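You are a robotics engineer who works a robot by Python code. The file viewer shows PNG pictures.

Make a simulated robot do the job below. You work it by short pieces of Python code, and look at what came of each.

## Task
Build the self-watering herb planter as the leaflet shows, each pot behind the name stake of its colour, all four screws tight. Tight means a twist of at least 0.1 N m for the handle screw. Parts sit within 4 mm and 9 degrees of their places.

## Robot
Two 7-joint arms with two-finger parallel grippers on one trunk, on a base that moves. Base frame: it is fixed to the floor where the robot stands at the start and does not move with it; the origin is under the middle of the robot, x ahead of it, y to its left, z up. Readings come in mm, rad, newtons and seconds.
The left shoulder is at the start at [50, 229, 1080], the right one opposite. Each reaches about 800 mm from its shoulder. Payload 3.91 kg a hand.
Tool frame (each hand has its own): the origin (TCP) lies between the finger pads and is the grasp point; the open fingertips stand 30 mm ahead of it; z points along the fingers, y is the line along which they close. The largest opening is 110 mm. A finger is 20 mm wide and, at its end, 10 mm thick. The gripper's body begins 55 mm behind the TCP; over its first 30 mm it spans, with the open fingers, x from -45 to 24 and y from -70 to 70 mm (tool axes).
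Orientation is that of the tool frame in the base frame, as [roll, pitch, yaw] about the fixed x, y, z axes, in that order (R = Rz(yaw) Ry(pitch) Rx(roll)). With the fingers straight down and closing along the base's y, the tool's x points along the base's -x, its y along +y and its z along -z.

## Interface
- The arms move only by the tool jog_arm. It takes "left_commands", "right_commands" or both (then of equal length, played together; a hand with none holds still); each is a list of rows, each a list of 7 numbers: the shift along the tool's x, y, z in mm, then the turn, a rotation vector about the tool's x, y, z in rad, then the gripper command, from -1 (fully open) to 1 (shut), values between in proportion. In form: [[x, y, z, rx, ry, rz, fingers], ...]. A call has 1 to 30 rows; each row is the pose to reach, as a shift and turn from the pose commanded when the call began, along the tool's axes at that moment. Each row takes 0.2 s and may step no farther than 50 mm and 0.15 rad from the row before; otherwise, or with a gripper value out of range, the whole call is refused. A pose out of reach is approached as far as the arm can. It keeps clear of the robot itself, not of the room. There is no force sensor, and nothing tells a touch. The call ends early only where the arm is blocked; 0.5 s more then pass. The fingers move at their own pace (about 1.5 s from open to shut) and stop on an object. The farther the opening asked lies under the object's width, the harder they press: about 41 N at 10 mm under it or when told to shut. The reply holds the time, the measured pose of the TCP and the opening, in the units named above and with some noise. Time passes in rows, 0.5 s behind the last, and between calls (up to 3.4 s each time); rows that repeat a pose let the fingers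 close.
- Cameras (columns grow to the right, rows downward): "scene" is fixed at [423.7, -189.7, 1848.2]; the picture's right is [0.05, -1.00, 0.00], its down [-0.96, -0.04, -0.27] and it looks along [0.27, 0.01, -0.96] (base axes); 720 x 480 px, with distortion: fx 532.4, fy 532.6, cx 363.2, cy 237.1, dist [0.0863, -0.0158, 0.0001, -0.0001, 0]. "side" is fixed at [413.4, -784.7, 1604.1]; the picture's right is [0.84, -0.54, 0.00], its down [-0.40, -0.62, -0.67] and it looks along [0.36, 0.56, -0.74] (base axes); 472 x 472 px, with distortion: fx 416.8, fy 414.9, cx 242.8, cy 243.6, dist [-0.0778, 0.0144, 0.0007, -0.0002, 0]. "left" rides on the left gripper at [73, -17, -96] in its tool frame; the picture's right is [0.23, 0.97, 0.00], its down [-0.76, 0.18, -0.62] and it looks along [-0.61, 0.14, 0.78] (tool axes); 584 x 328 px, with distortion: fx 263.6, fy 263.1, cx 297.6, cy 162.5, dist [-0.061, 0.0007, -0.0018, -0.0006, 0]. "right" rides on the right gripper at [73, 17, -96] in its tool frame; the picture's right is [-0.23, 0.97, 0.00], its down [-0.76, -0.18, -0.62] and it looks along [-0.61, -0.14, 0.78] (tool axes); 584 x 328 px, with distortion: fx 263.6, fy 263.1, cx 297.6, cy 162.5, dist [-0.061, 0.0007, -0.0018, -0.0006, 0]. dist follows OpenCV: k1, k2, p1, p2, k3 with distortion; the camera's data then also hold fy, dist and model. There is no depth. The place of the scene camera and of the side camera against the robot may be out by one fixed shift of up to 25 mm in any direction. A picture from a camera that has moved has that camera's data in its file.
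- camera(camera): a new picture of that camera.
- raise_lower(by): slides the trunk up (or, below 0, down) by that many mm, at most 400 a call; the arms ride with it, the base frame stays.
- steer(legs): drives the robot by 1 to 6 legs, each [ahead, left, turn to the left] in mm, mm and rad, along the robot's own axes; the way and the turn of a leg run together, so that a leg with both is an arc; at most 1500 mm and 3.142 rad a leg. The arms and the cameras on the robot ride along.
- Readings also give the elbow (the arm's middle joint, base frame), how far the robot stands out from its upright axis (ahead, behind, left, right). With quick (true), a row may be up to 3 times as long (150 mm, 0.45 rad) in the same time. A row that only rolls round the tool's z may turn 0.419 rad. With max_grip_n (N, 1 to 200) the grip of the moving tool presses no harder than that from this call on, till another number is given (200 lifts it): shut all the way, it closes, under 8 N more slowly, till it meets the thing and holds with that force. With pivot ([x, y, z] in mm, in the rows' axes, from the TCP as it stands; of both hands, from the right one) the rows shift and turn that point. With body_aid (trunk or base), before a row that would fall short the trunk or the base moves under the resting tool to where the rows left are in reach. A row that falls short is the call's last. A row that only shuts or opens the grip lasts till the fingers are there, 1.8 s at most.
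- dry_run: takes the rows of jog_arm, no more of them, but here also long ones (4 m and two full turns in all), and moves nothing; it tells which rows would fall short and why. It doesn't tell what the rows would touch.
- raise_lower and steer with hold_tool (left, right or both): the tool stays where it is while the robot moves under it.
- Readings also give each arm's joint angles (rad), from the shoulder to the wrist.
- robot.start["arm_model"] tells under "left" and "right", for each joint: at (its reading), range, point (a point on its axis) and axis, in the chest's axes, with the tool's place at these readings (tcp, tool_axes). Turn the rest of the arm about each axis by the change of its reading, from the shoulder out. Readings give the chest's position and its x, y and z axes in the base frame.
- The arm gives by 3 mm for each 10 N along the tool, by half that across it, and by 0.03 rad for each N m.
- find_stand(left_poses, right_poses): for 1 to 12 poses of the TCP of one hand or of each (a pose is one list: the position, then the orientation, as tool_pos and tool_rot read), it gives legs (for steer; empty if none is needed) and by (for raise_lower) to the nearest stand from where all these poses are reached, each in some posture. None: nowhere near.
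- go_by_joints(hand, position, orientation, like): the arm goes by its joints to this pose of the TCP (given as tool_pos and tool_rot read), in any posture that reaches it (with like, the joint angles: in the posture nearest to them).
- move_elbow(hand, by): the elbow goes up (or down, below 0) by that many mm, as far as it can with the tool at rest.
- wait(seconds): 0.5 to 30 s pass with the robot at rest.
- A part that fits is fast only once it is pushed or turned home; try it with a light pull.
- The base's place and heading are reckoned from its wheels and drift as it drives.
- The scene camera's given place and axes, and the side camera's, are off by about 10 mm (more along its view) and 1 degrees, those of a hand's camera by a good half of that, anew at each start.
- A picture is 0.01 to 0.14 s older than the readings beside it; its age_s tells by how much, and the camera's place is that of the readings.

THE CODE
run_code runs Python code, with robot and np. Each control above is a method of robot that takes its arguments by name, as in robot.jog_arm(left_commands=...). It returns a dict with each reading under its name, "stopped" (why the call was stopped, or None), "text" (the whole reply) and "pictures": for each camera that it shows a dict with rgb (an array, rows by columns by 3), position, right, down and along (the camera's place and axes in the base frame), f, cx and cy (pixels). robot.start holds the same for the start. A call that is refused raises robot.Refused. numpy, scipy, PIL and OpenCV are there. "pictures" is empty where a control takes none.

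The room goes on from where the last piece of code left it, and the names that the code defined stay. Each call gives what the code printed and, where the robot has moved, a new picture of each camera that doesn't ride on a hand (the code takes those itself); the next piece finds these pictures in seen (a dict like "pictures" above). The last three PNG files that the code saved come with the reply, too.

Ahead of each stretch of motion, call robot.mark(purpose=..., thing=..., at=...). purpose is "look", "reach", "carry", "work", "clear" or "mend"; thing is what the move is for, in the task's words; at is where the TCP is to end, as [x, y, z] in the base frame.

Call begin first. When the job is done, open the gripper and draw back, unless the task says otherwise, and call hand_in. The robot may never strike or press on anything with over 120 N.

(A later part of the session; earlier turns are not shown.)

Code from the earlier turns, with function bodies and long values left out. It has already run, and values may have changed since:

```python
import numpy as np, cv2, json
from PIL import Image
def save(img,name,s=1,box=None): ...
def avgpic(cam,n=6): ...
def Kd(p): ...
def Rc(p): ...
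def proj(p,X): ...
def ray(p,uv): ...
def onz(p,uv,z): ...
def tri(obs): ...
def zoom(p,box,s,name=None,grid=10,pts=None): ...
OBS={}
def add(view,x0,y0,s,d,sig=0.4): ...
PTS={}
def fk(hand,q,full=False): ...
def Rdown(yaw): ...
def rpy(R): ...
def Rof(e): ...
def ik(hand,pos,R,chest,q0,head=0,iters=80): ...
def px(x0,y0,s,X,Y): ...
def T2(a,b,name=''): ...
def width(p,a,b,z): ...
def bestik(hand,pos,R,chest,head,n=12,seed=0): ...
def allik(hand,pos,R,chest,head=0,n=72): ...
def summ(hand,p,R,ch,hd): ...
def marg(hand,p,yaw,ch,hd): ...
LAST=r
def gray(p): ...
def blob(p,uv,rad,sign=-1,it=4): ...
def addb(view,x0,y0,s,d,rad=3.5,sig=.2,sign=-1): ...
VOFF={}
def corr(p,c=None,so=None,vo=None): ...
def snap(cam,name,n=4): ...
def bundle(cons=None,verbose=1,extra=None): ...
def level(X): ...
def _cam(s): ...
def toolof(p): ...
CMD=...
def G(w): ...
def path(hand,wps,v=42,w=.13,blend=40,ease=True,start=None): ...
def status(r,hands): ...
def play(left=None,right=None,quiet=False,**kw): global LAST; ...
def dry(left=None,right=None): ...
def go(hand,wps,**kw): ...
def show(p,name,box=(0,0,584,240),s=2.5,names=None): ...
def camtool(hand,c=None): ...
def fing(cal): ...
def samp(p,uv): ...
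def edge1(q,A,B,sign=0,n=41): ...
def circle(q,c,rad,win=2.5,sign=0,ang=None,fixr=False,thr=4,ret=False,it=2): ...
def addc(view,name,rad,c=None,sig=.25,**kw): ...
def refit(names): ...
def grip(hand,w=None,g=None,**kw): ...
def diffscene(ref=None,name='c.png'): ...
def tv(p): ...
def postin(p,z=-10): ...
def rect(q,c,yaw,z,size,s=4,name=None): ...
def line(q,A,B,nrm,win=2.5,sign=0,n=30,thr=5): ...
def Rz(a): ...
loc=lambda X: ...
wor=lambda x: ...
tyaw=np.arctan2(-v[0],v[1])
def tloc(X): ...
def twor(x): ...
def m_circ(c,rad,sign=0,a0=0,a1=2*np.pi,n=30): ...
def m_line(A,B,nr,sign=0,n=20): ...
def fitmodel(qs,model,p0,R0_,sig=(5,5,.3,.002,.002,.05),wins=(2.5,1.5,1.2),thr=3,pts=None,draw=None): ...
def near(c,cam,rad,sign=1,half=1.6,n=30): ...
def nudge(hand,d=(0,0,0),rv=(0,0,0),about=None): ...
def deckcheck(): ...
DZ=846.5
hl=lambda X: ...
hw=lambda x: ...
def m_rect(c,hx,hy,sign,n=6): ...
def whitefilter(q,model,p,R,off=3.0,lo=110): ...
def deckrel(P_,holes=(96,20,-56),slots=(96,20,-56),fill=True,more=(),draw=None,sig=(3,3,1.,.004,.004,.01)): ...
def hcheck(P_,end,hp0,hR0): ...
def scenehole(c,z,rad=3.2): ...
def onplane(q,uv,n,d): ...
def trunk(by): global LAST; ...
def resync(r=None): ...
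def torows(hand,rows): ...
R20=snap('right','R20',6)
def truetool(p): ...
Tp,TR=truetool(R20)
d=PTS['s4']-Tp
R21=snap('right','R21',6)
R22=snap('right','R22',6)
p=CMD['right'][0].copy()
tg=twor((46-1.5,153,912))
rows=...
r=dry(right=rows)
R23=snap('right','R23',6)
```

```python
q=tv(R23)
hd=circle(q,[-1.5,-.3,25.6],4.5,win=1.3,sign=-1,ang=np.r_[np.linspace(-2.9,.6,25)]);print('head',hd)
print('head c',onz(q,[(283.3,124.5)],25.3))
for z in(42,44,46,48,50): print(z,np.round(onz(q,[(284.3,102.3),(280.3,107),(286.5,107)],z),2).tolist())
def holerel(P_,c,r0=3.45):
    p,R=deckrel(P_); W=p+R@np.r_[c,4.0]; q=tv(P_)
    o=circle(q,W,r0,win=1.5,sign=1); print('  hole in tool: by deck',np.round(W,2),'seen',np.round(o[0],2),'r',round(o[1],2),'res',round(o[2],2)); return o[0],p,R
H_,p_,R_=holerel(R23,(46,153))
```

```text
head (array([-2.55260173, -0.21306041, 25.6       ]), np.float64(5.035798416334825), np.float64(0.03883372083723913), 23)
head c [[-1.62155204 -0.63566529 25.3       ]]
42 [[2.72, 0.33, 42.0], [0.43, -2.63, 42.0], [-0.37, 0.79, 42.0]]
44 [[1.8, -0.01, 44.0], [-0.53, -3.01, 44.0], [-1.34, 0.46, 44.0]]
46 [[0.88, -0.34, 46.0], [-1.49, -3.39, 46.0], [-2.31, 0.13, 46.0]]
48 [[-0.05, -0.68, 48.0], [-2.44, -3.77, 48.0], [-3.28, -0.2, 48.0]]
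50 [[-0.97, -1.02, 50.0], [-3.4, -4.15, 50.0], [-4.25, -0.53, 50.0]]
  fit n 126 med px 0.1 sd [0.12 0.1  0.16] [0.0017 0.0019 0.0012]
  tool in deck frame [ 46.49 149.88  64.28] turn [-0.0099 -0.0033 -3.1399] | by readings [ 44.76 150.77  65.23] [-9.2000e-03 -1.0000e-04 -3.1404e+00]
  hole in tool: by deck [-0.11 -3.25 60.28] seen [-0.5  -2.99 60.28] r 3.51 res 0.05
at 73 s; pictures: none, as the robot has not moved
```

```python
def tnudge(hand,d,dz=0):
    p,R,g=CMD[hand]; w=R@np.array([d[0],d[1],0.]); return (p+[w[0],w[1],dz],R)
go('right',[tnudge('right',(1.4,-2.25),-10.5)],v=6)
R24=snap('right','R24',6); H_,p_,R_=holerel(R24,(46,153))
tip=np.array([-1.8,-.8,47])
def ring(c,r_,n=24): return [np.array(c,float)+r_*np.array([np.cos(a),np.sin(a),0]) for a in np.linspace(0,2*np.pi,n,endpoint=False)]
Image.fromarray(np.hstack([zoom(R24,(260,80,310,140),14),zoom(R24,(260,80,310,140),14,pts=proj(tv(R24),ring(tip,2.2)+ring(p_+R_@[46,153,4],3.45)))])).save('b.png')
```

```text
right t 73.6 pos [793.3 257.9 899.4] err [ 0.6 -1.4 -2.1] rot err [-0.003  0.009 -0.002] open 9.5 q [ 1.38 -0.3  -1.48  0.8  -1.8   1.55  1.36] elb [ 723.  -32. 1099.] chest z 1154.1
  fit n 110 med px 0.14 sd [0.14 0.11 0.17] [0.0018 0.0021 0.0014]
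  tool in deck frame [ 48.15 152.81  52.65] turn [-0.0084 -0.0062 -3.1403] | by readings [ 48.44 153.11  53.1 ] [0.0098 0.0056 3.1403]
  hole in tool: by deck [-1.88 -0.38 48.66] seen [-2.93  0.38 48.66] r 4.47 res 0.13
at 74 s; pictures: scene, side, b.png
```

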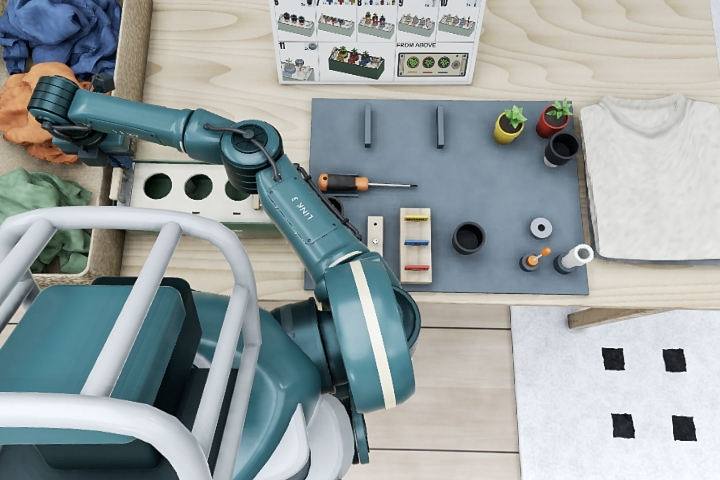

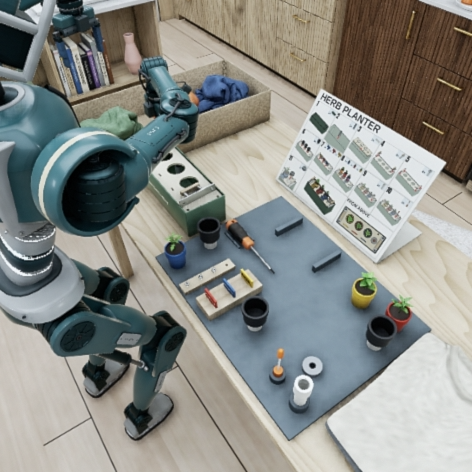

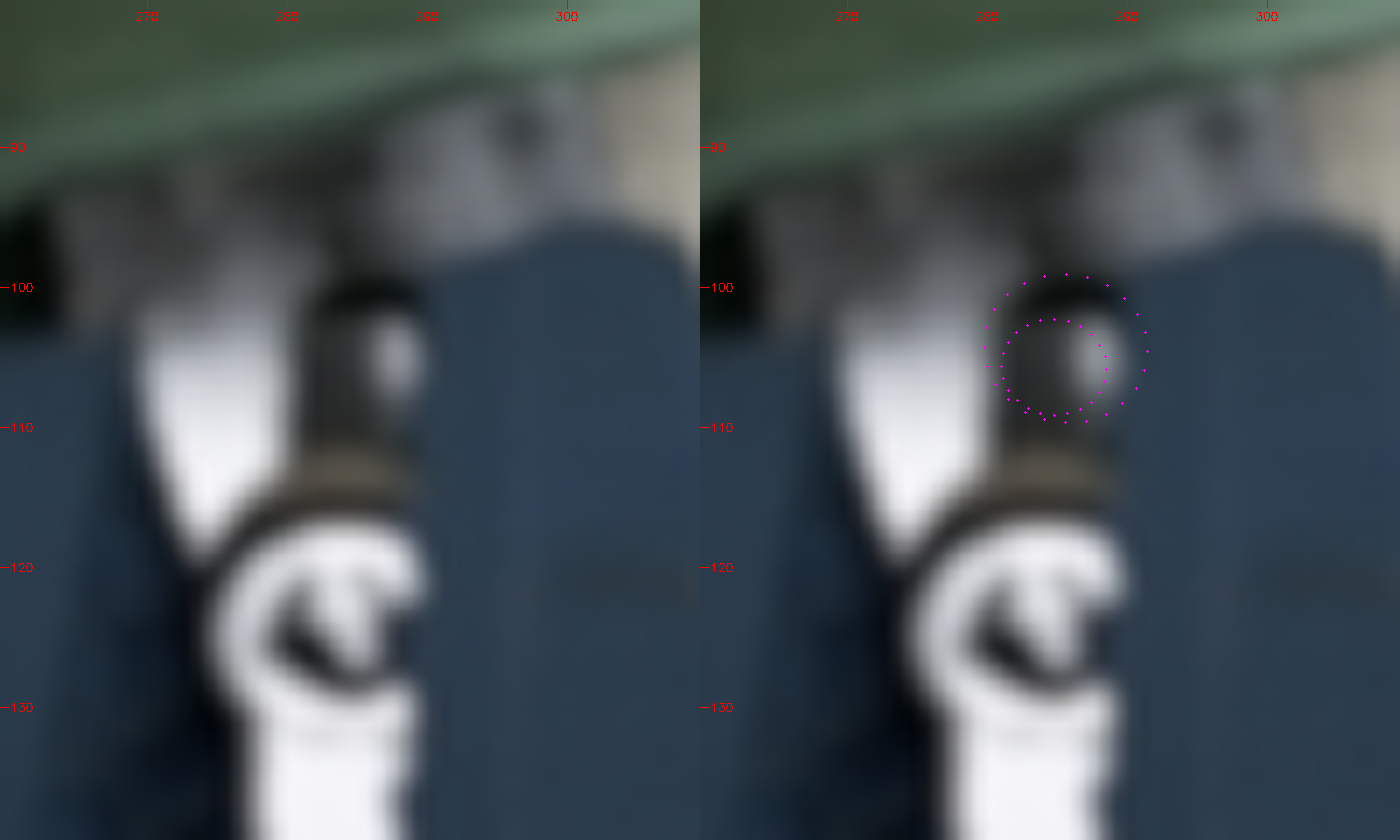

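```python
go('right',[tnudge('right',(-.2,.3),-7.5)],v=2.5)
R25=snap('right','R25',6); p_,R_=deckrel(R25); print(p_+R_@[46,153,4])
def headin(P_): 
    o=circle(tv(P_),[-2.3,-.3,25.6],5,win=1.3,sign=-1,ang=np.r_[np.linspace(-2.9,-1.0,14),np.linspace(-.9,.6,10)]); return np.round(o[0],2),round(o[1],2)
print(headin(R23),headin(R24),headin(R25))
Image.fromarray(np.hstack([zoom(R24,(260,80,310,140),14),zoom(R25,(260,80,310,140),14)])).save('b.png')
```

```text
right t 74.7 pos [794.4 259.  892.6] err [ 1.9  0.  -1.4] rot err [-0.003  0.009  0.   ] open 9.5 q [ 1.37 -0.31 -1.48  0.78 -1.81  1.54  1.36] elb [ 720.  -33. 1097.] chest z 1154.1
  fit n 84 med px 0.12 sd [0.18 0.13 0.22] [0.0027 0.0024 0.0019]
  tool in deck frame [ 47.74 153.82  45.39] turn [-0.0084 -0.0073 -3.1401] | by readings [ 46.98 154.49  46.09] [1.1100e-02 2.7000e-03 3.1409e+00]
[-1.51723845  0.62182004 41.40654964]
(array([-2.42, -0.31, 25.6 ]), np.float64(4.9)) (array([-2.52, -0.24, 25.6 ]), np.float64(5.02)) (array([-2.5, -0.2, 25.6]), np.float64(5.04))
at 75 s; pictures: scene, side, b.png
```

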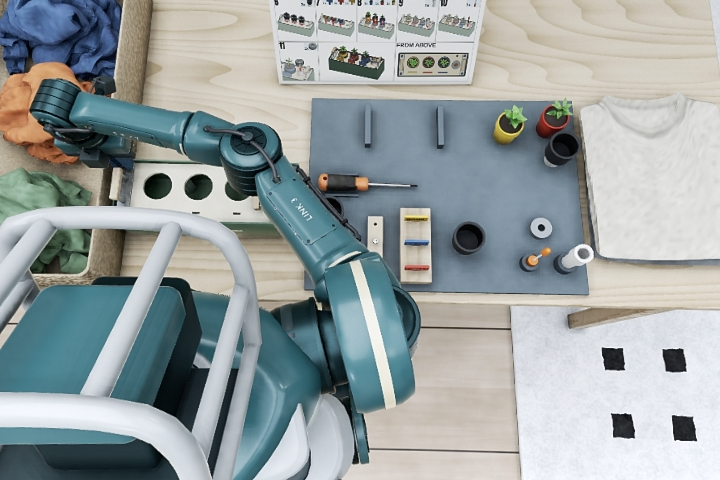

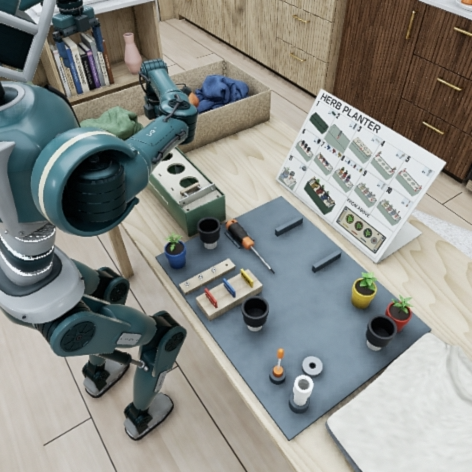

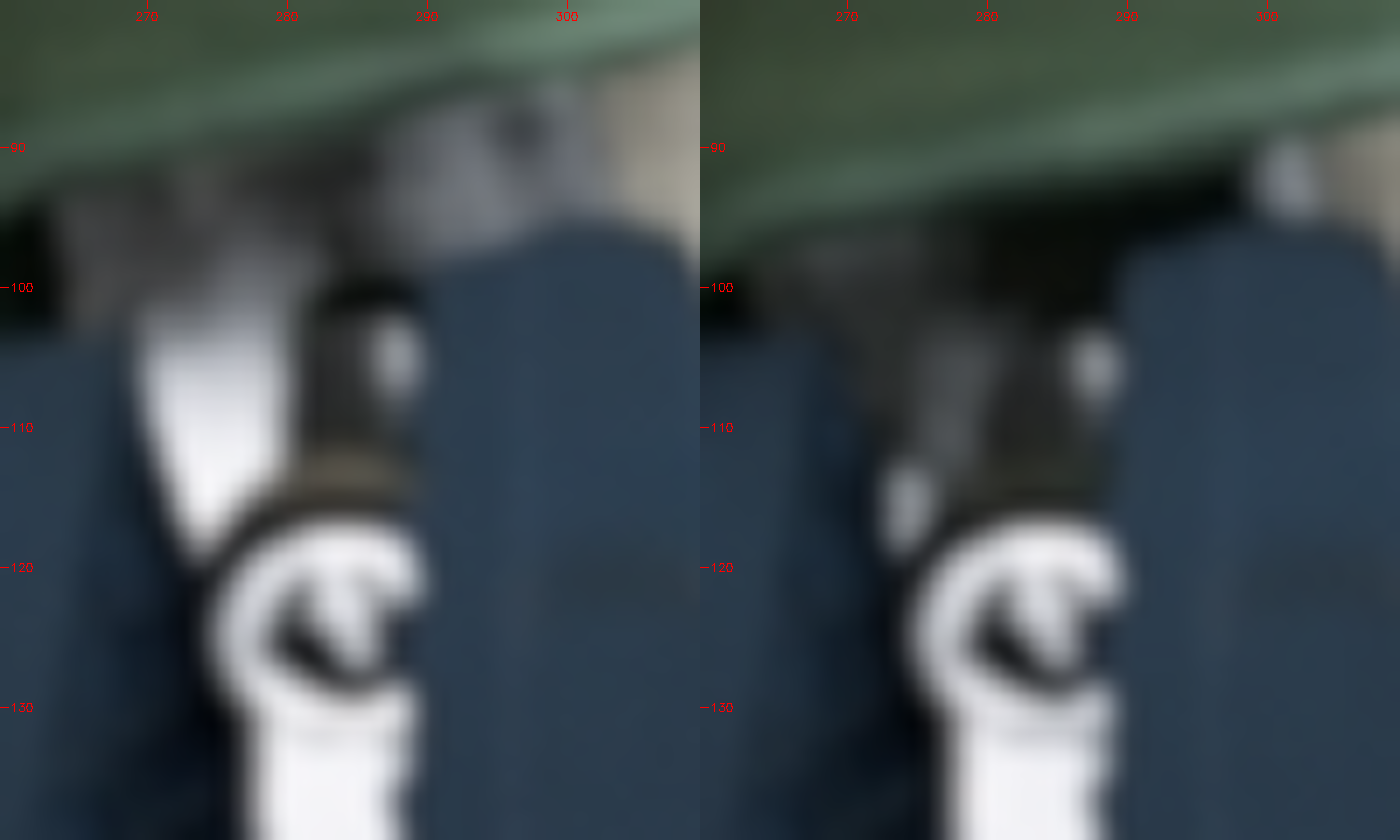

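```python
a=tnudge('right',(.1,1.0),-1.5)
go('right',[a,(a[0]+[0,0,-4.8],)],v=2.5,blend=.1,ease=False)
R26=snap('right','R26',6); p_,R_=deckrel(R26); print(p_+R_@[46,153,4]); print(headin(R26))
Image.fromarray(np.hstack([zoom(R25,(260,80,310,140),14),zoom(R26,(260,80,310,140),14)])).save('b.png')
```

```text
right t 75.5 pos [794.1 258.4 888.2] err [1.5 0.4 0.5] rot err [ 0.001  0.006 -0.002] open 9.5 q [ 1.36 -0.31 -1.49  0.78 -1.81  1.53  1.36] elb [ 721.  -35. 1097.] chest z 1154.2
  fit n 67 med px 0.1 sd [0.17 0.14 0.22] [0.0031 0.0029 0.002 ]
  tool in deck frame [ 47.82 152.56  41.14] turn [-0.011  -0.0033 -3.1407] | by readings [ 46.56 152.06  40.87] [-8.4000e-03 -2.2000e-03 -3.1413e+00]
[-1.55842047 -0.5208856  37.15561202]
(array([-2.42, -0.16, 25.6 ]), np.float64(5.02))
at 76 s; pictures: scene, side, b.png
```

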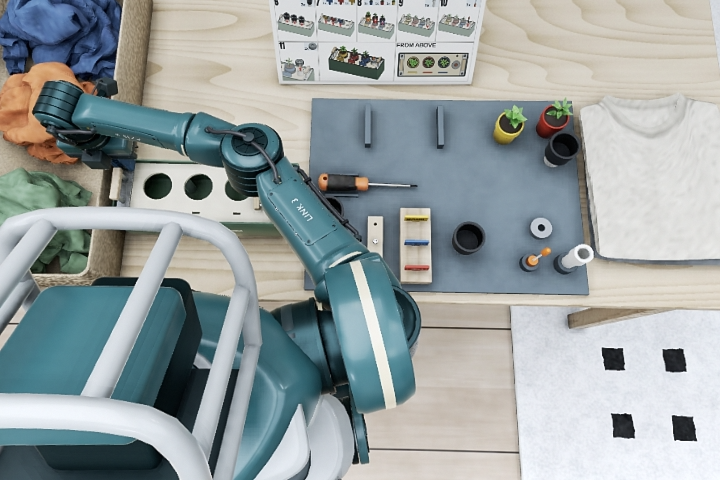

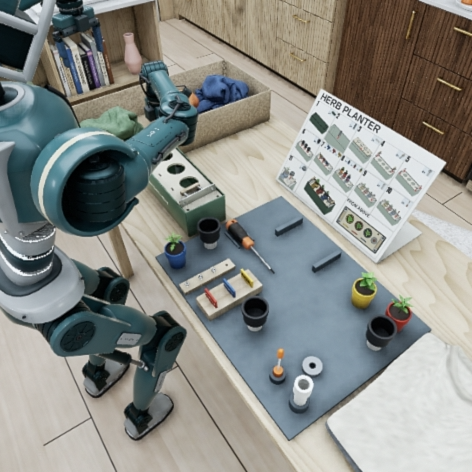

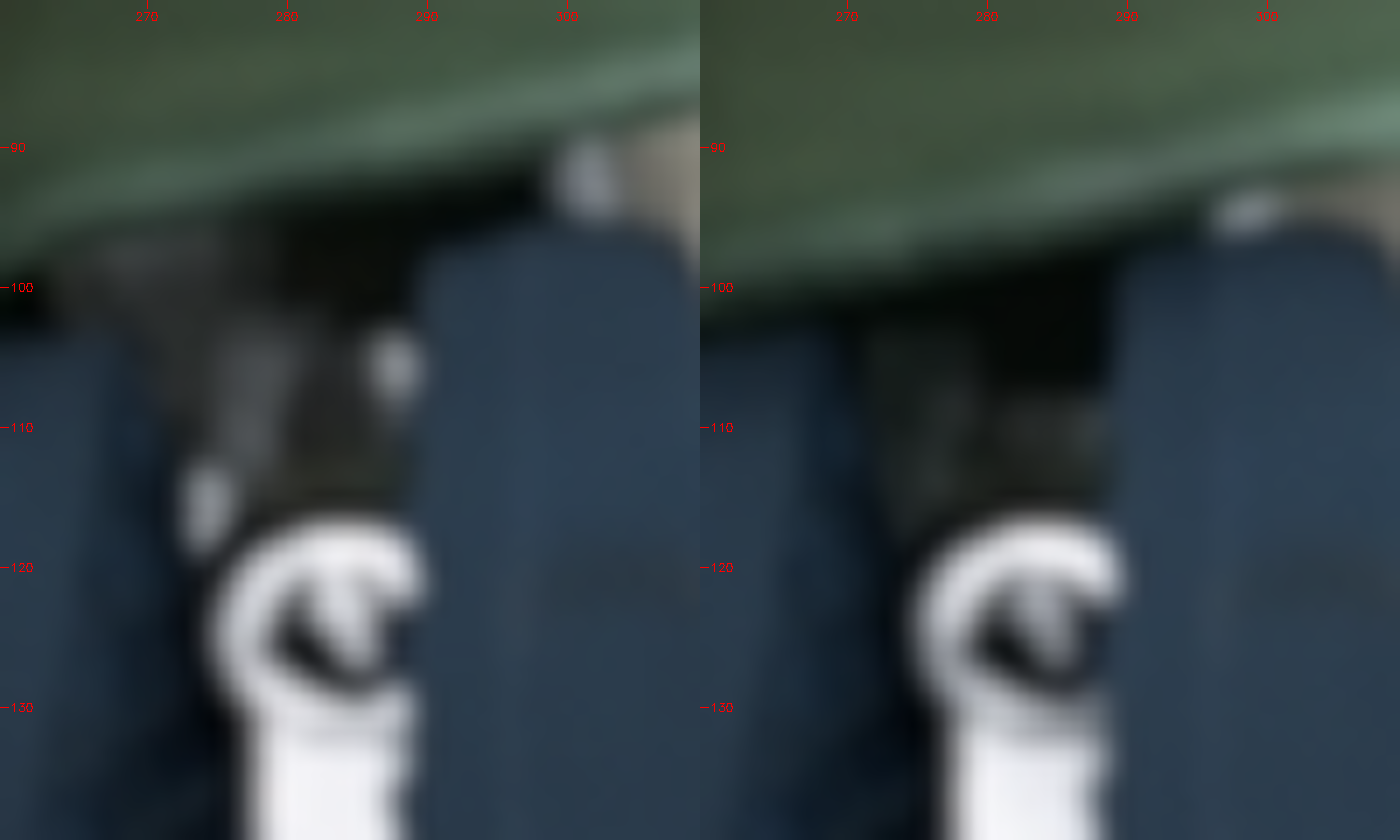

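```python
p=CMD['right'][0].copy()
robot.mark(purpose='clear',thing='screw',at=[p[0],p[1],945])
grip('right',19,quiet=True)
go('right',[([p[0],p[1]-1,940],None,G(24))],v=22)
R27=snap('right','R27',6); p_,R_=deckrel(R27)
zoom(R27,(240,40,330,130),11,'b.png',pts=proj(tv(R27),ring(p_+R_@[46,153,15.8],5)+[p_+R_@[46,153,15.8]]))
s=PTS['s3']
rows=path('right',[(twor((46,110,950)),),([775,-170,915],Rdown(-1.75)),([s[0]+35,s[1]+3,860],Rdown(-np.pi/2)),([s[0],s[1]+1.5,832],)],v=[30,44,40,25],blend=20)
more=path('right',[([s[0],s[1],813],),([s[0],s[1],838],),([s[0]+70,s[1]+45,920],Rdown(-1.3)),(twor((-30,-60,950)),Rdown(-.8)),(twor((-46,130,950)),Rdown(tyaw)),(twor((-46,153,888)),)],start=rows[-1])
r=dry(right=rows+more)
```

```text
right t 77.4 pos [793.1 257.5 937.5] err [ 0.5  0.5 -2.5] rot err [ 0.001  0.002 -0.003] open 23.8 q [ 1.44 -0.29 -1.44  0.84 -1.77  1.61  1.39] elb [ 728.  -38. 1120.] chest z 1154.1
  fit n 138 med px 0.08 sd [0.12 0.11 0.19] [0.0019 0.0021 0.0012]
  tool in deck frame [ 47.63 151.86  92.25] turn [ 6.0000e-04 -1.6000e-03 -3.1407e+00] | by readings [ 46.76 151.95  92.93] [ 1.4000e-03 -8.0000e-04 -3.1413e+00]
DRY every row is in reach
at 77 s; pictures: scene, side, b.png
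```

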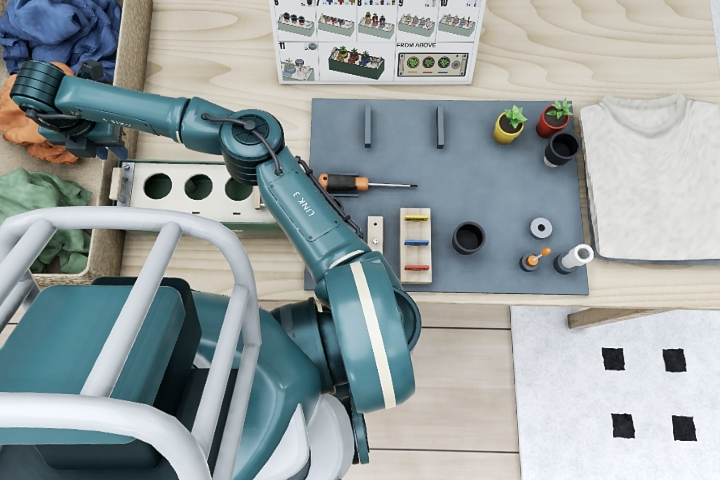

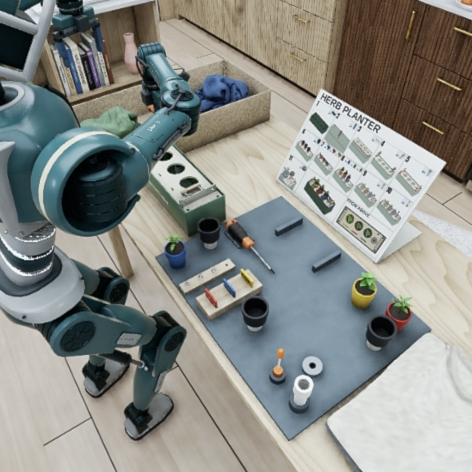

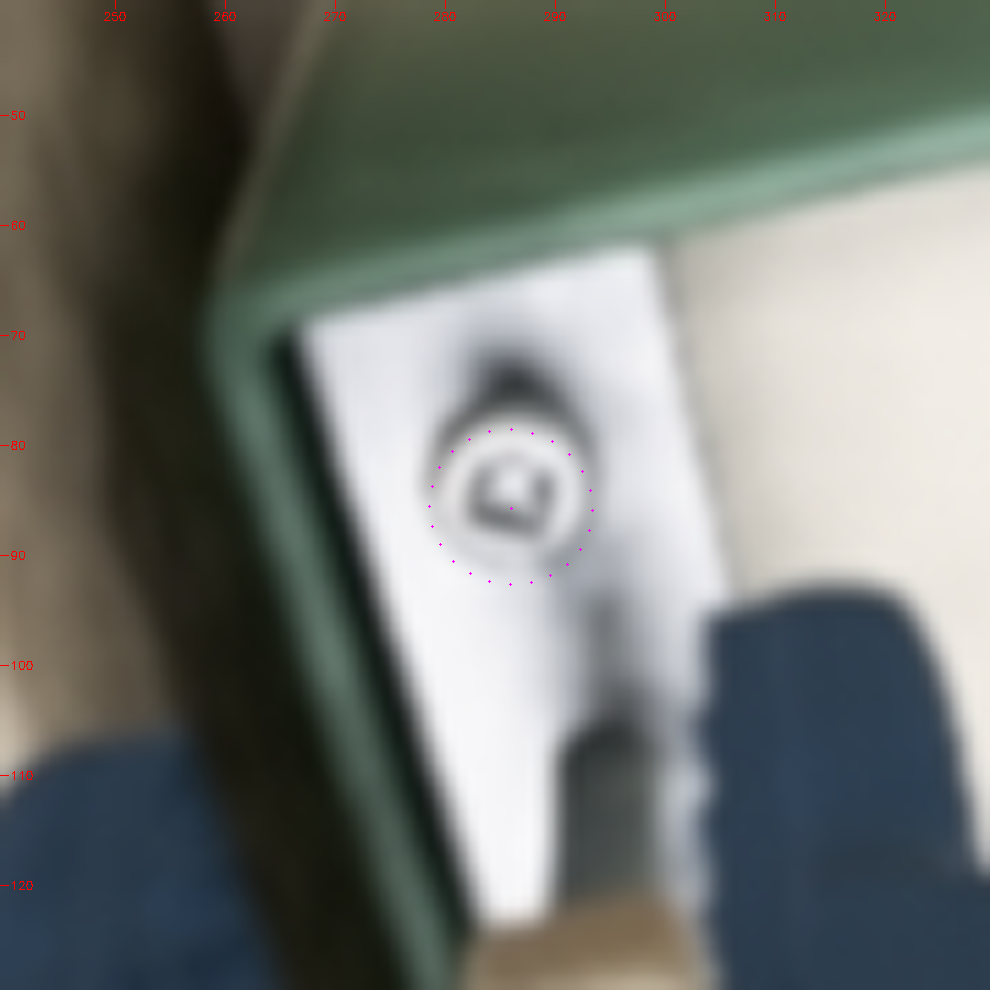

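```python
rows=path('right',[(twor((46,110,952)),),([785,-110,948],Rdown(-1.9)),([s[0]+40,s[1]+3,865],Rdown(-np.pi/2)),([s[0],s[1]+1.5,832],)],v=[30,44,40,25],blend=20)
more=path('right',[([s[0],s[1],813],),([s[0],s[1],838],),([s[0]+70,s[1]+45,935],Rdown(-1.3)),(twor((-10,-140,955)),Rdown(-1.)),(twor((-46,130,955)),Rdown(tyaw)),(twor((-46,153,888)),)],start=rows[-1])
r=dry(right=rows+more); assert 'every row' in r['text']
robot.mark(purpose='reach',thing='screw',at=[s[0],s[1],813])
play(right=rows)
R28=snap('right','R28',6); Tp,TR=toolof(R28); e=TR.T@(s-Tp); print(e)
zoom(R28,(240,60,330,140),11,'b.png',pts=proj(tv(R28),ring(e,5)))
```

```text
DRY every row is in reach
right t 81.4 pos [ 685.3 -218.2  833.1] err [ 0.  -0.2  1.1] rot err [-0.001  0.004 -0.003] open 23.8 q [ 1.01  1.42 -1.61  2.46 -2.09  1.28 -0.16] elb [ 627. -497. 1117.] chest z 1154.1
[-0.61847191  0.1726629  44.29699276]
at 81 s; pictures: scene, side, b.png
```

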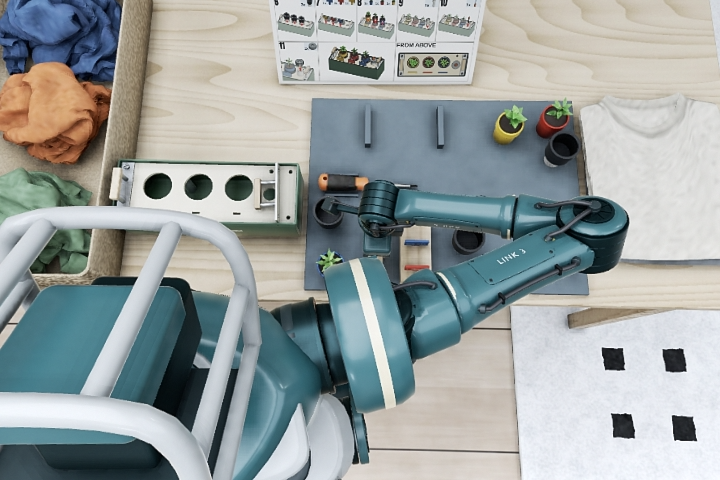

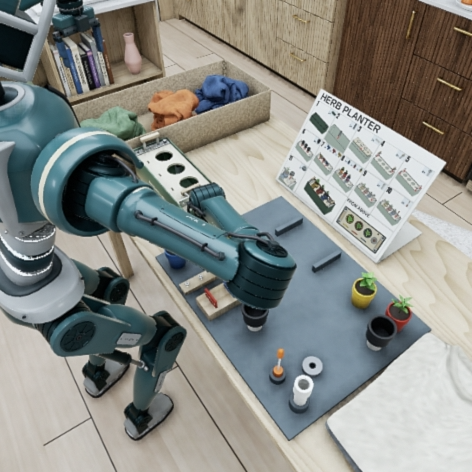

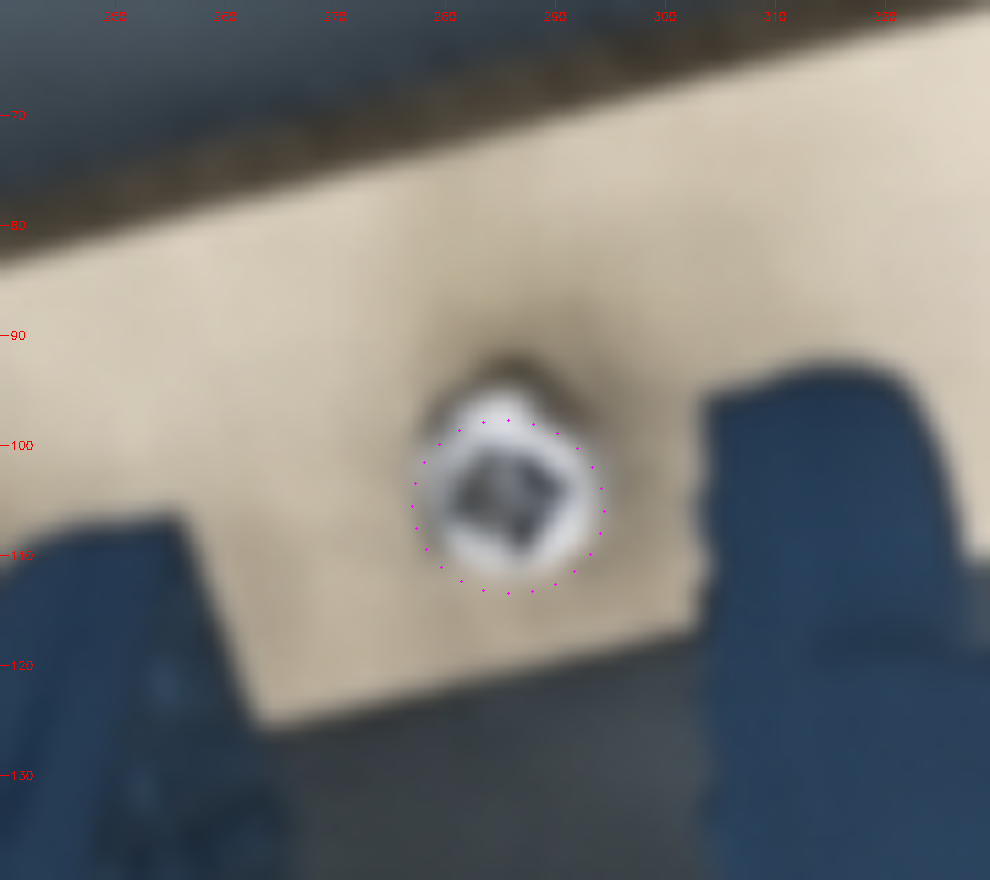

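```python
S4=snap('scene','S4',6); zoom(S4,(225,150,310,240),13,'a.png')
S=corr(S4); print(tloc(onz(S,[(270.5,171),(268,217)],DZ+4)))
D4=snap('side','D4',4); zoom(D4,(120,120,230,215),10,'b.png')
```

```text
[[  44.6 -116.2  850.5]
 [ -47.7 -116.6  850.5]]
at 81 s; pictures: a.png, b.png
```

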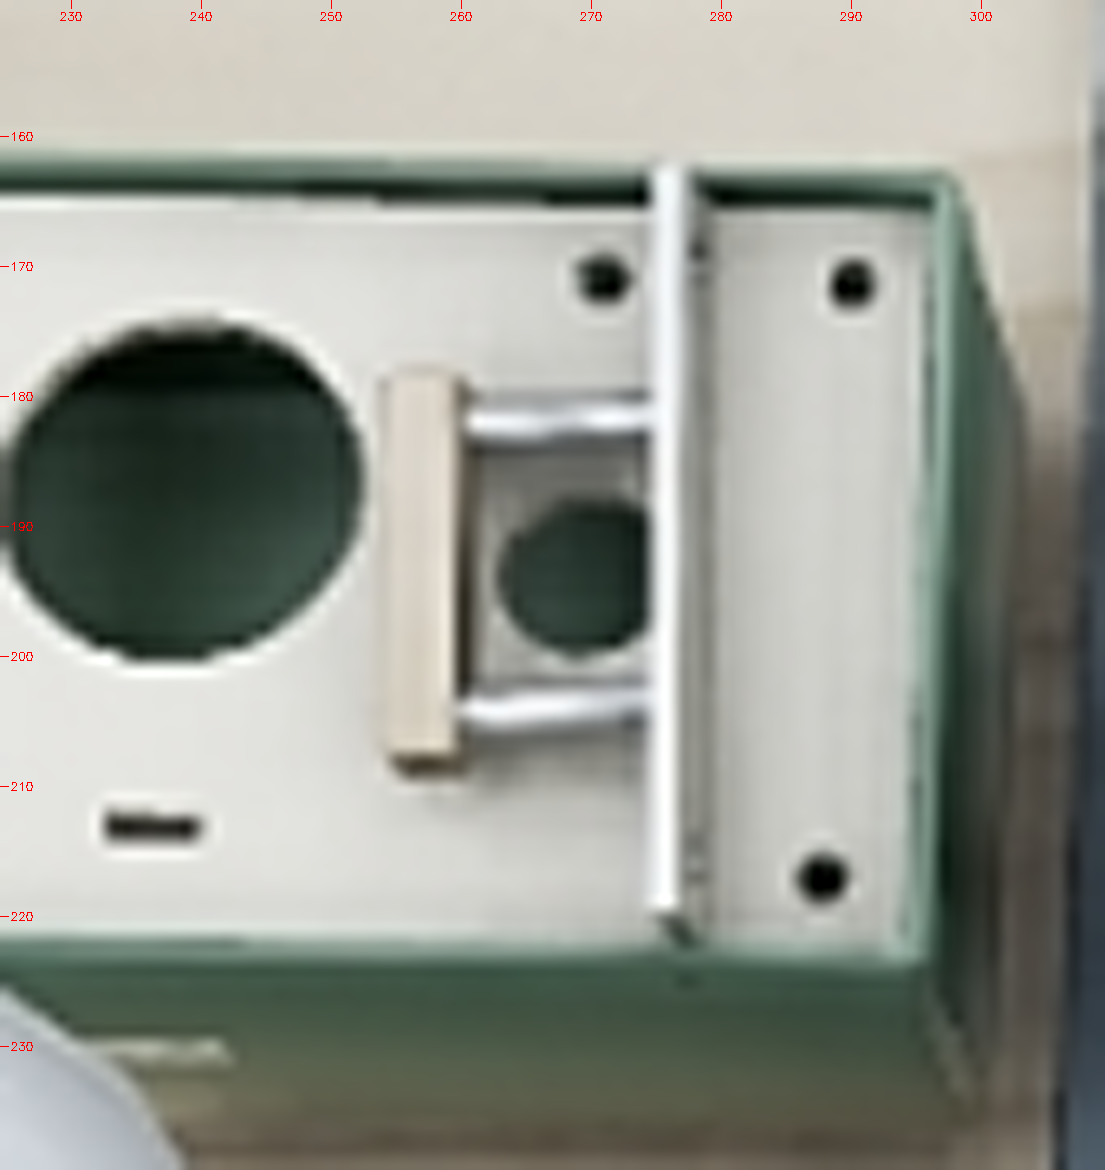

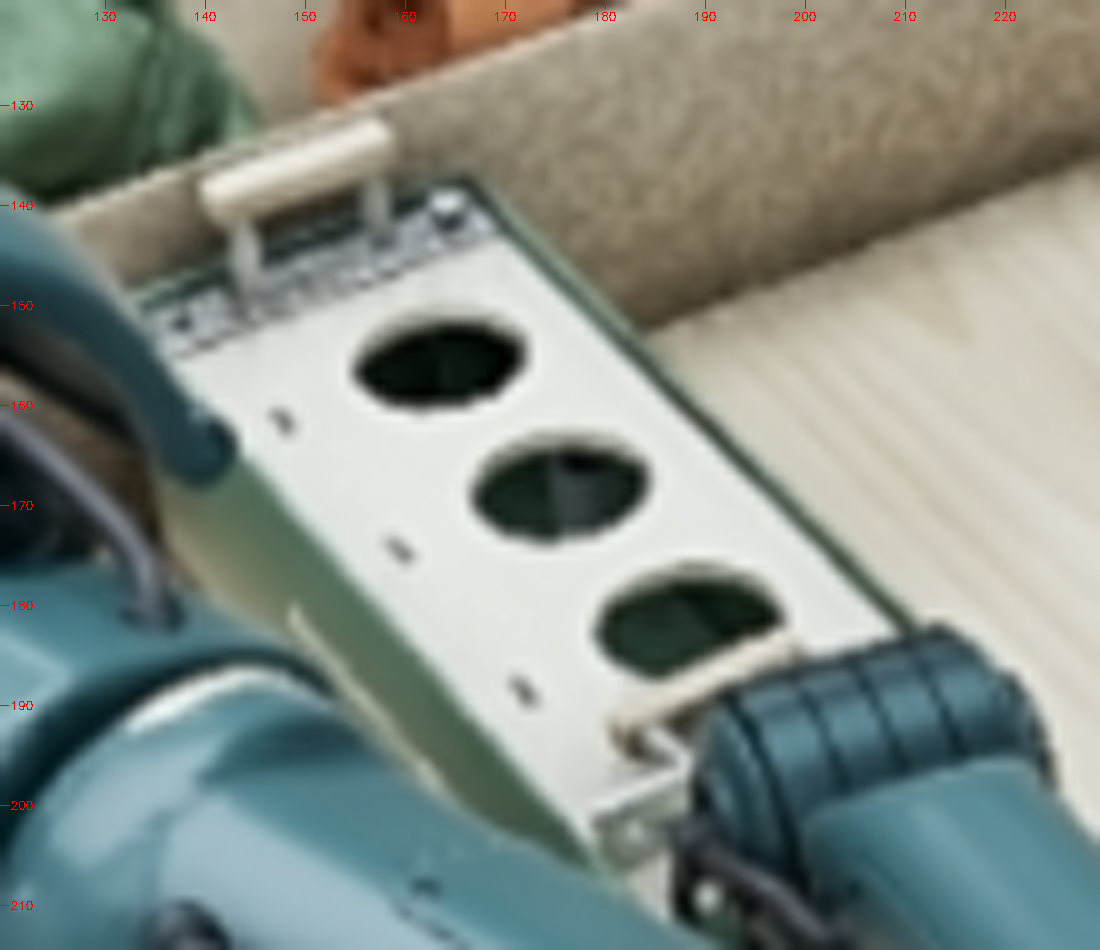

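```python
e=onz(tv(R28),[(285.5,104.6)],44.3)[0]; print(e)
go('right',[tnudge('right',(e[0]+1.5,e[1]+.5),-19)+(G(20),)],v=10)
grip('right',0,max_grip_n=20)
assert 8<LAST['right_opening']<11
p=CMD['right'][0].copy(); tg=twor((-46-1.5,153,911))
robot.mark(purpose='carry',thing='screw',at=[tg[0],tg[1],888])
rows=path('right',[([p[0],p[1],838],),([p[0]+55,p[1]+10,905],Rdown(-1.45)),([755,-140,950],Rdown(-1.2)),(twor((-46,110,952)),Rdown(tyaw)),(twor((-47,153,946)),),(tg,)],v=[14,35,40,42,25,18],blend=14)
print(np.round(tloc([a[0] for a in rows])).tolist())
r=dry(right=rows); assert 'every row' in r['text']
play(right=rows)
R29=snap('right','R29',6); H_,p_,R_=holerel(R29,(-46,153)); print(headin(R29))
zoom(R29,(0,0,584,240),2.5,'a.png',grid=20); zoom(R29,(255,75,315,145),12,'b.png')
```

```text
[ 0.11320496  0.2388922  44.3       ]
right t 82.2 pos [ 685.9 -216.8  814.3] err [-0.1 -0.4  1.3] rot err [-0.001  0.004 -0.003] open 19.4 q [ 0.98  1.38 -1.63  2.42 -2.14  1.25 -0.14] elb [ 629. -492. 1109.] chest z 1154.1
right t 83.1 pos [ 685.5 -216.9  814.1] err [-0.5 -0.5  1.1] rot err [-0.001  0.004 -0.003] open 10.0 q [ 0.97  1.38 -1.63  2.42 -2.15  1.25 -0.14] elb [ 631. -492. 1111.] chest z 1154.1
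[[-74.0, -317.0, 821.0], [-72.0, -317.0, 837.0], [-58.0, -315.0, 858.0], [-36.0, -311.0, 885.0], [-17.0, -300.0, 911.0], [-9.0, -268.0, 932.0], [-4.0, -235.0, 950.0], [-9.0, -198.0, 950.0], [-13.0, -161.0, 950.0], [-18.0, -124.0, 951.0], [-22.0, -87.0, 951.0], [-27.0, -50.0, 951.0], [-31.0, -12.0, 951.0], [-36.0, 25.0, 952.0], [-40.0, 62.0, 952.0], [-45.0, 98.0, 952.0], [-46.0, 127.0, 950.0], [-47.0, 148.0, 945.0], [-47.0, 153.0, 929.0], [-47.0, 153.0, 916.0], [-48.0, 153.0, 911.0]]
DRY every row is in reach
right t 87.7 pos [701.4 254.4 910.1] err [ 2.   0.  -0.9] rot err [-0.007  0.008 -0.002] open 9.9 q [ 1.42 -0.26 -1.57  1.18 -1.72  1.56 -1.43] elb [ 730.  -42. 1111.] chest z 1153.8
  fit n 127 med px 0.1 sd [0.18 0.29 0.29] [0.0021 0.0026 0.0012]
  tool in deck frame [-45.63 152.38  63.96] turn [-0.0056  0.0066 -0.0011] | by readings [-47.51 152.72  63.68] [-0.0084  0.0051 -0.0011]
  hole in tool: by deck [-2.000e-02  9.500e-01  5.995e+01] seen [ 0.11  1.   59.95] r 3.5 res 0.07
(array([-2.99,  0.8 , 25.6 ]), np.float64(5.76))
at 88 s; pictures: scene, side, a.png, b.png
```

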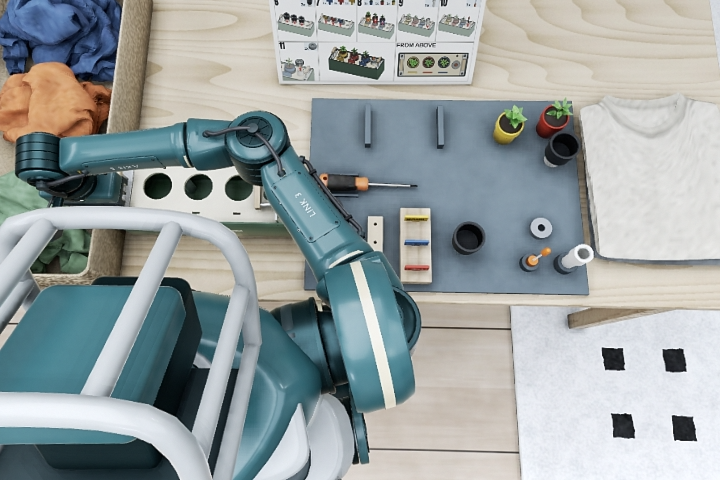

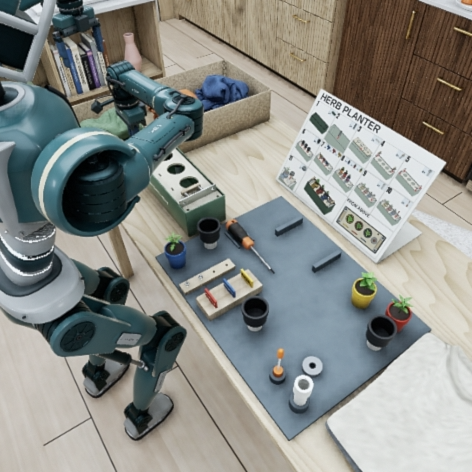

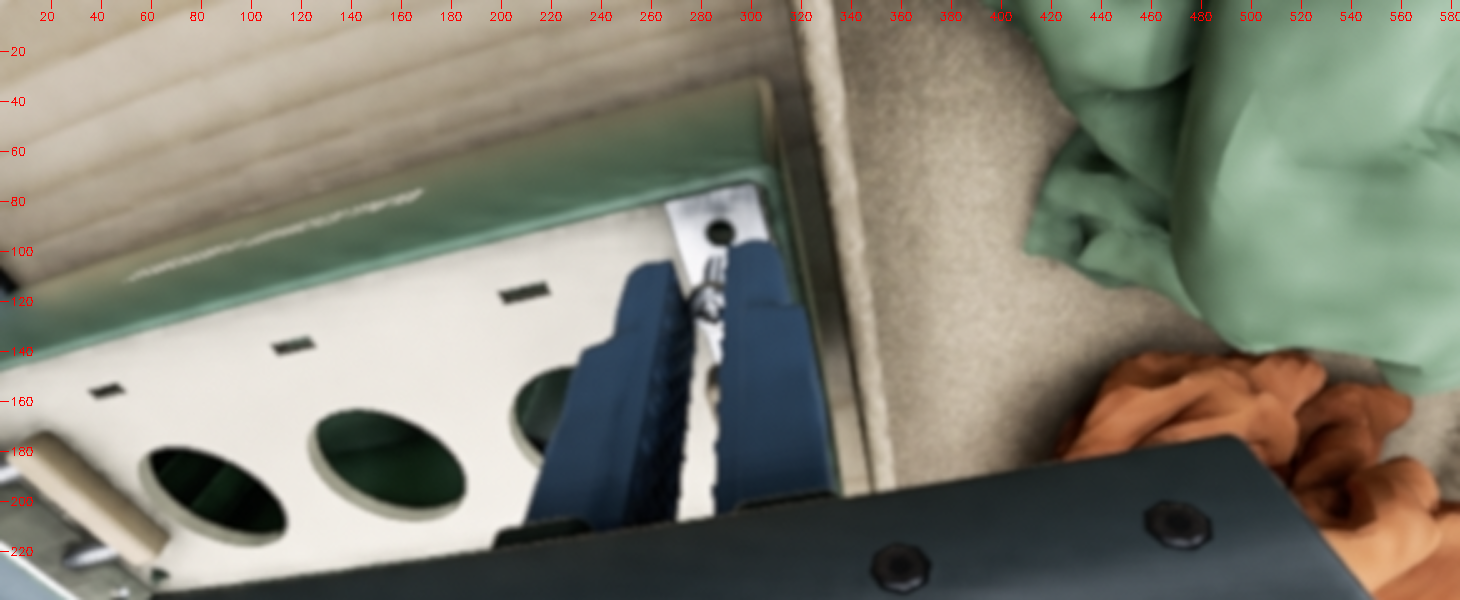

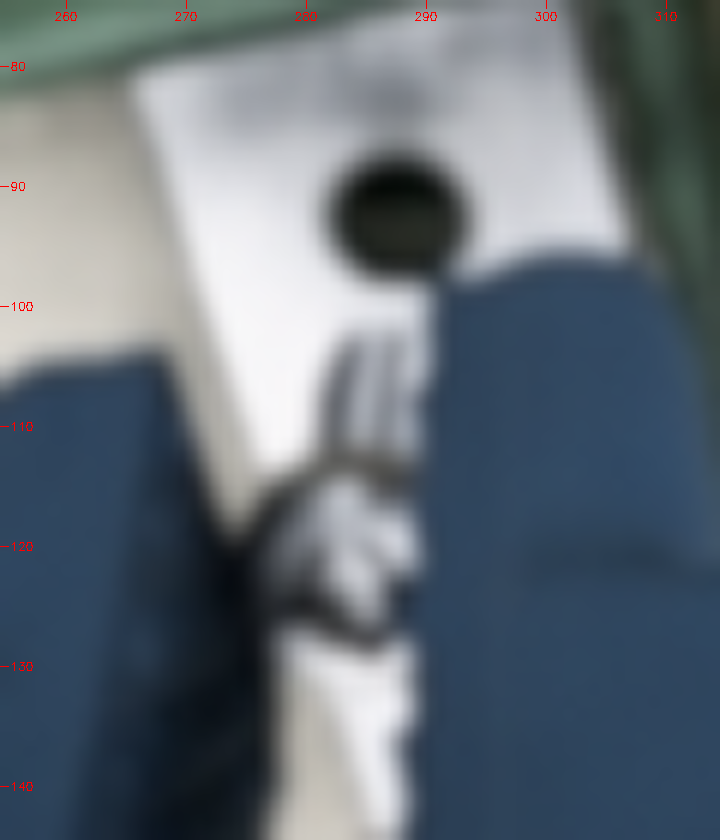

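```python
print(onz(tv(R29),[(285.3,101.8),(281.3,108),(289.3,107)],47.4))
tip=np.array([-1.7,-.2,47.4])
go('right',[tnudge('right',(H_-tip)[:2],-10.3)],v=6)
R30=snap('right','R30',6); p_,R_=deckrel(R30); W=p_+R_@[-46,153,4]+[.1,.05,0]; print(W-tip)
Image.fromarray(np.hstack([zoom(R30,(260,80,310,140),14),zoom(R30,(260,80,310,140),14,pts=proj(tv(R30),ring(tip,2.2)+ring(W,3.45)))])).save('b.png')
```

```text
[[ 0.40201066  0.06907779 47.4       ]
 [-2.92209495 -3.25948489 47.4       ]
 [-3.36807325  1.50749901 47.4       ]]
right t 88.3 pos [700.4 256.3 899.7] err [ 2.9  0.8 -1. ] rot err [-0.007  0.008 -0.002] open 9.9 q [ 1.4  -0.27 -1.58  1.16 -1.73  1.54 -1.44] elb [ 730.  -43. 1102.] chest z 1153.8
  fit n 125 med px 0.09 sd [0.19 0.29 0.27] [0.002  0.0026 0.0013]
  tool in deck frame [-47.05 154.55  53.41] turn [-0.0059  0.007  -0.0007] | by readings [-46.73 153.87  54.04] [-0.0077  0.0054 -0.0023]
[ 0.39763759 -1.00549719  2.01443701]
at 88 s; pictures: scene, side, b.png
```

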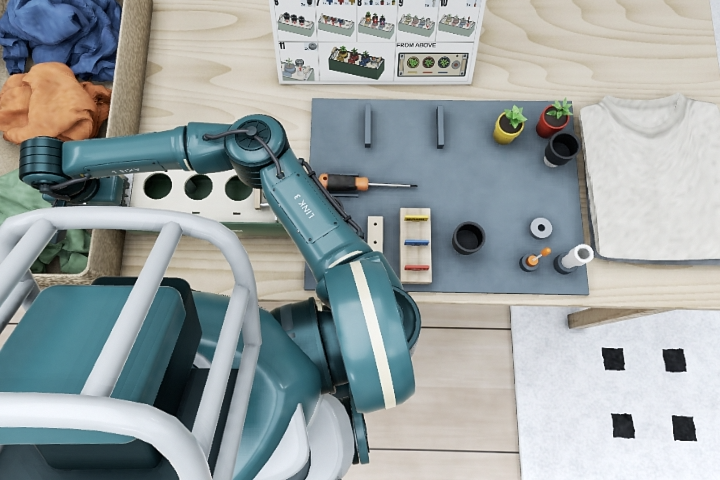

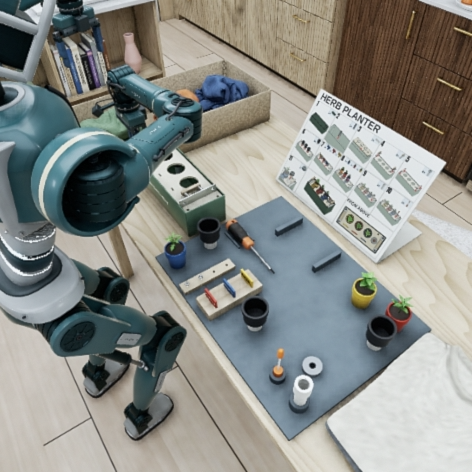

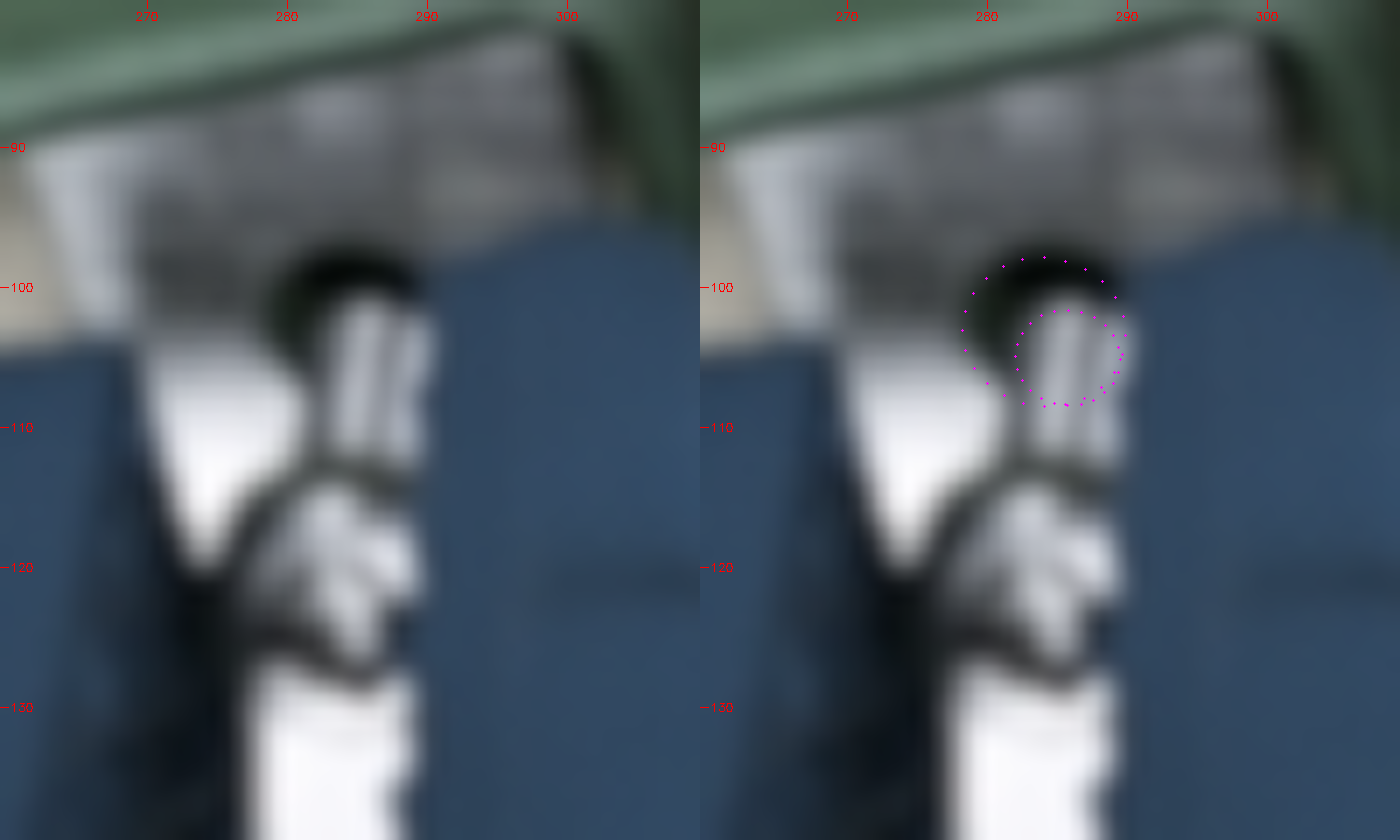

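```python
a=tnudge('right',(.2,-.9),-.8)
go('right',[a,(a[0]+[0,0,-12.7],)],v=[1.3,3.2],blend=.1,ease=False)
R31=snap('right','R31',6); p_,R_=deckrel(R31); W=p_+R_@[-46,153,4]; print(W-tip)
Image.fromarray(np.hstack([zoom(R30,(260,80,310,140),14),zoom(R31,(260,80,310,140),14)])).save('b.png')
```

```text
right t 89.6 pos [699.2 254.2 888.8] err [ 1.8 -0.4  1.6] rot err [-0.005  0.005 -0.003] open 9.9 q [ 1.38 -0.26 -1.6   1.17 -1.74  1.52 -1.44] elb [ 731.  -47. 1100.] chest z 1153.9
  fit n 125 med px 0.09 sd [0.19 0.3  0.26] [0.002  0.0024 0.0013]
  tool in deck frame [-47.91 152.25  41.61] turn [-0.0035  0.0053 -0.0005] | by readings [-48.52 151.78  41.71] [-0.0052  0.0039 -0.0008]
[-0.40587756  1.08612983 -9.8013786 ]
at 90 s; pictures: scene, side, b.png
```

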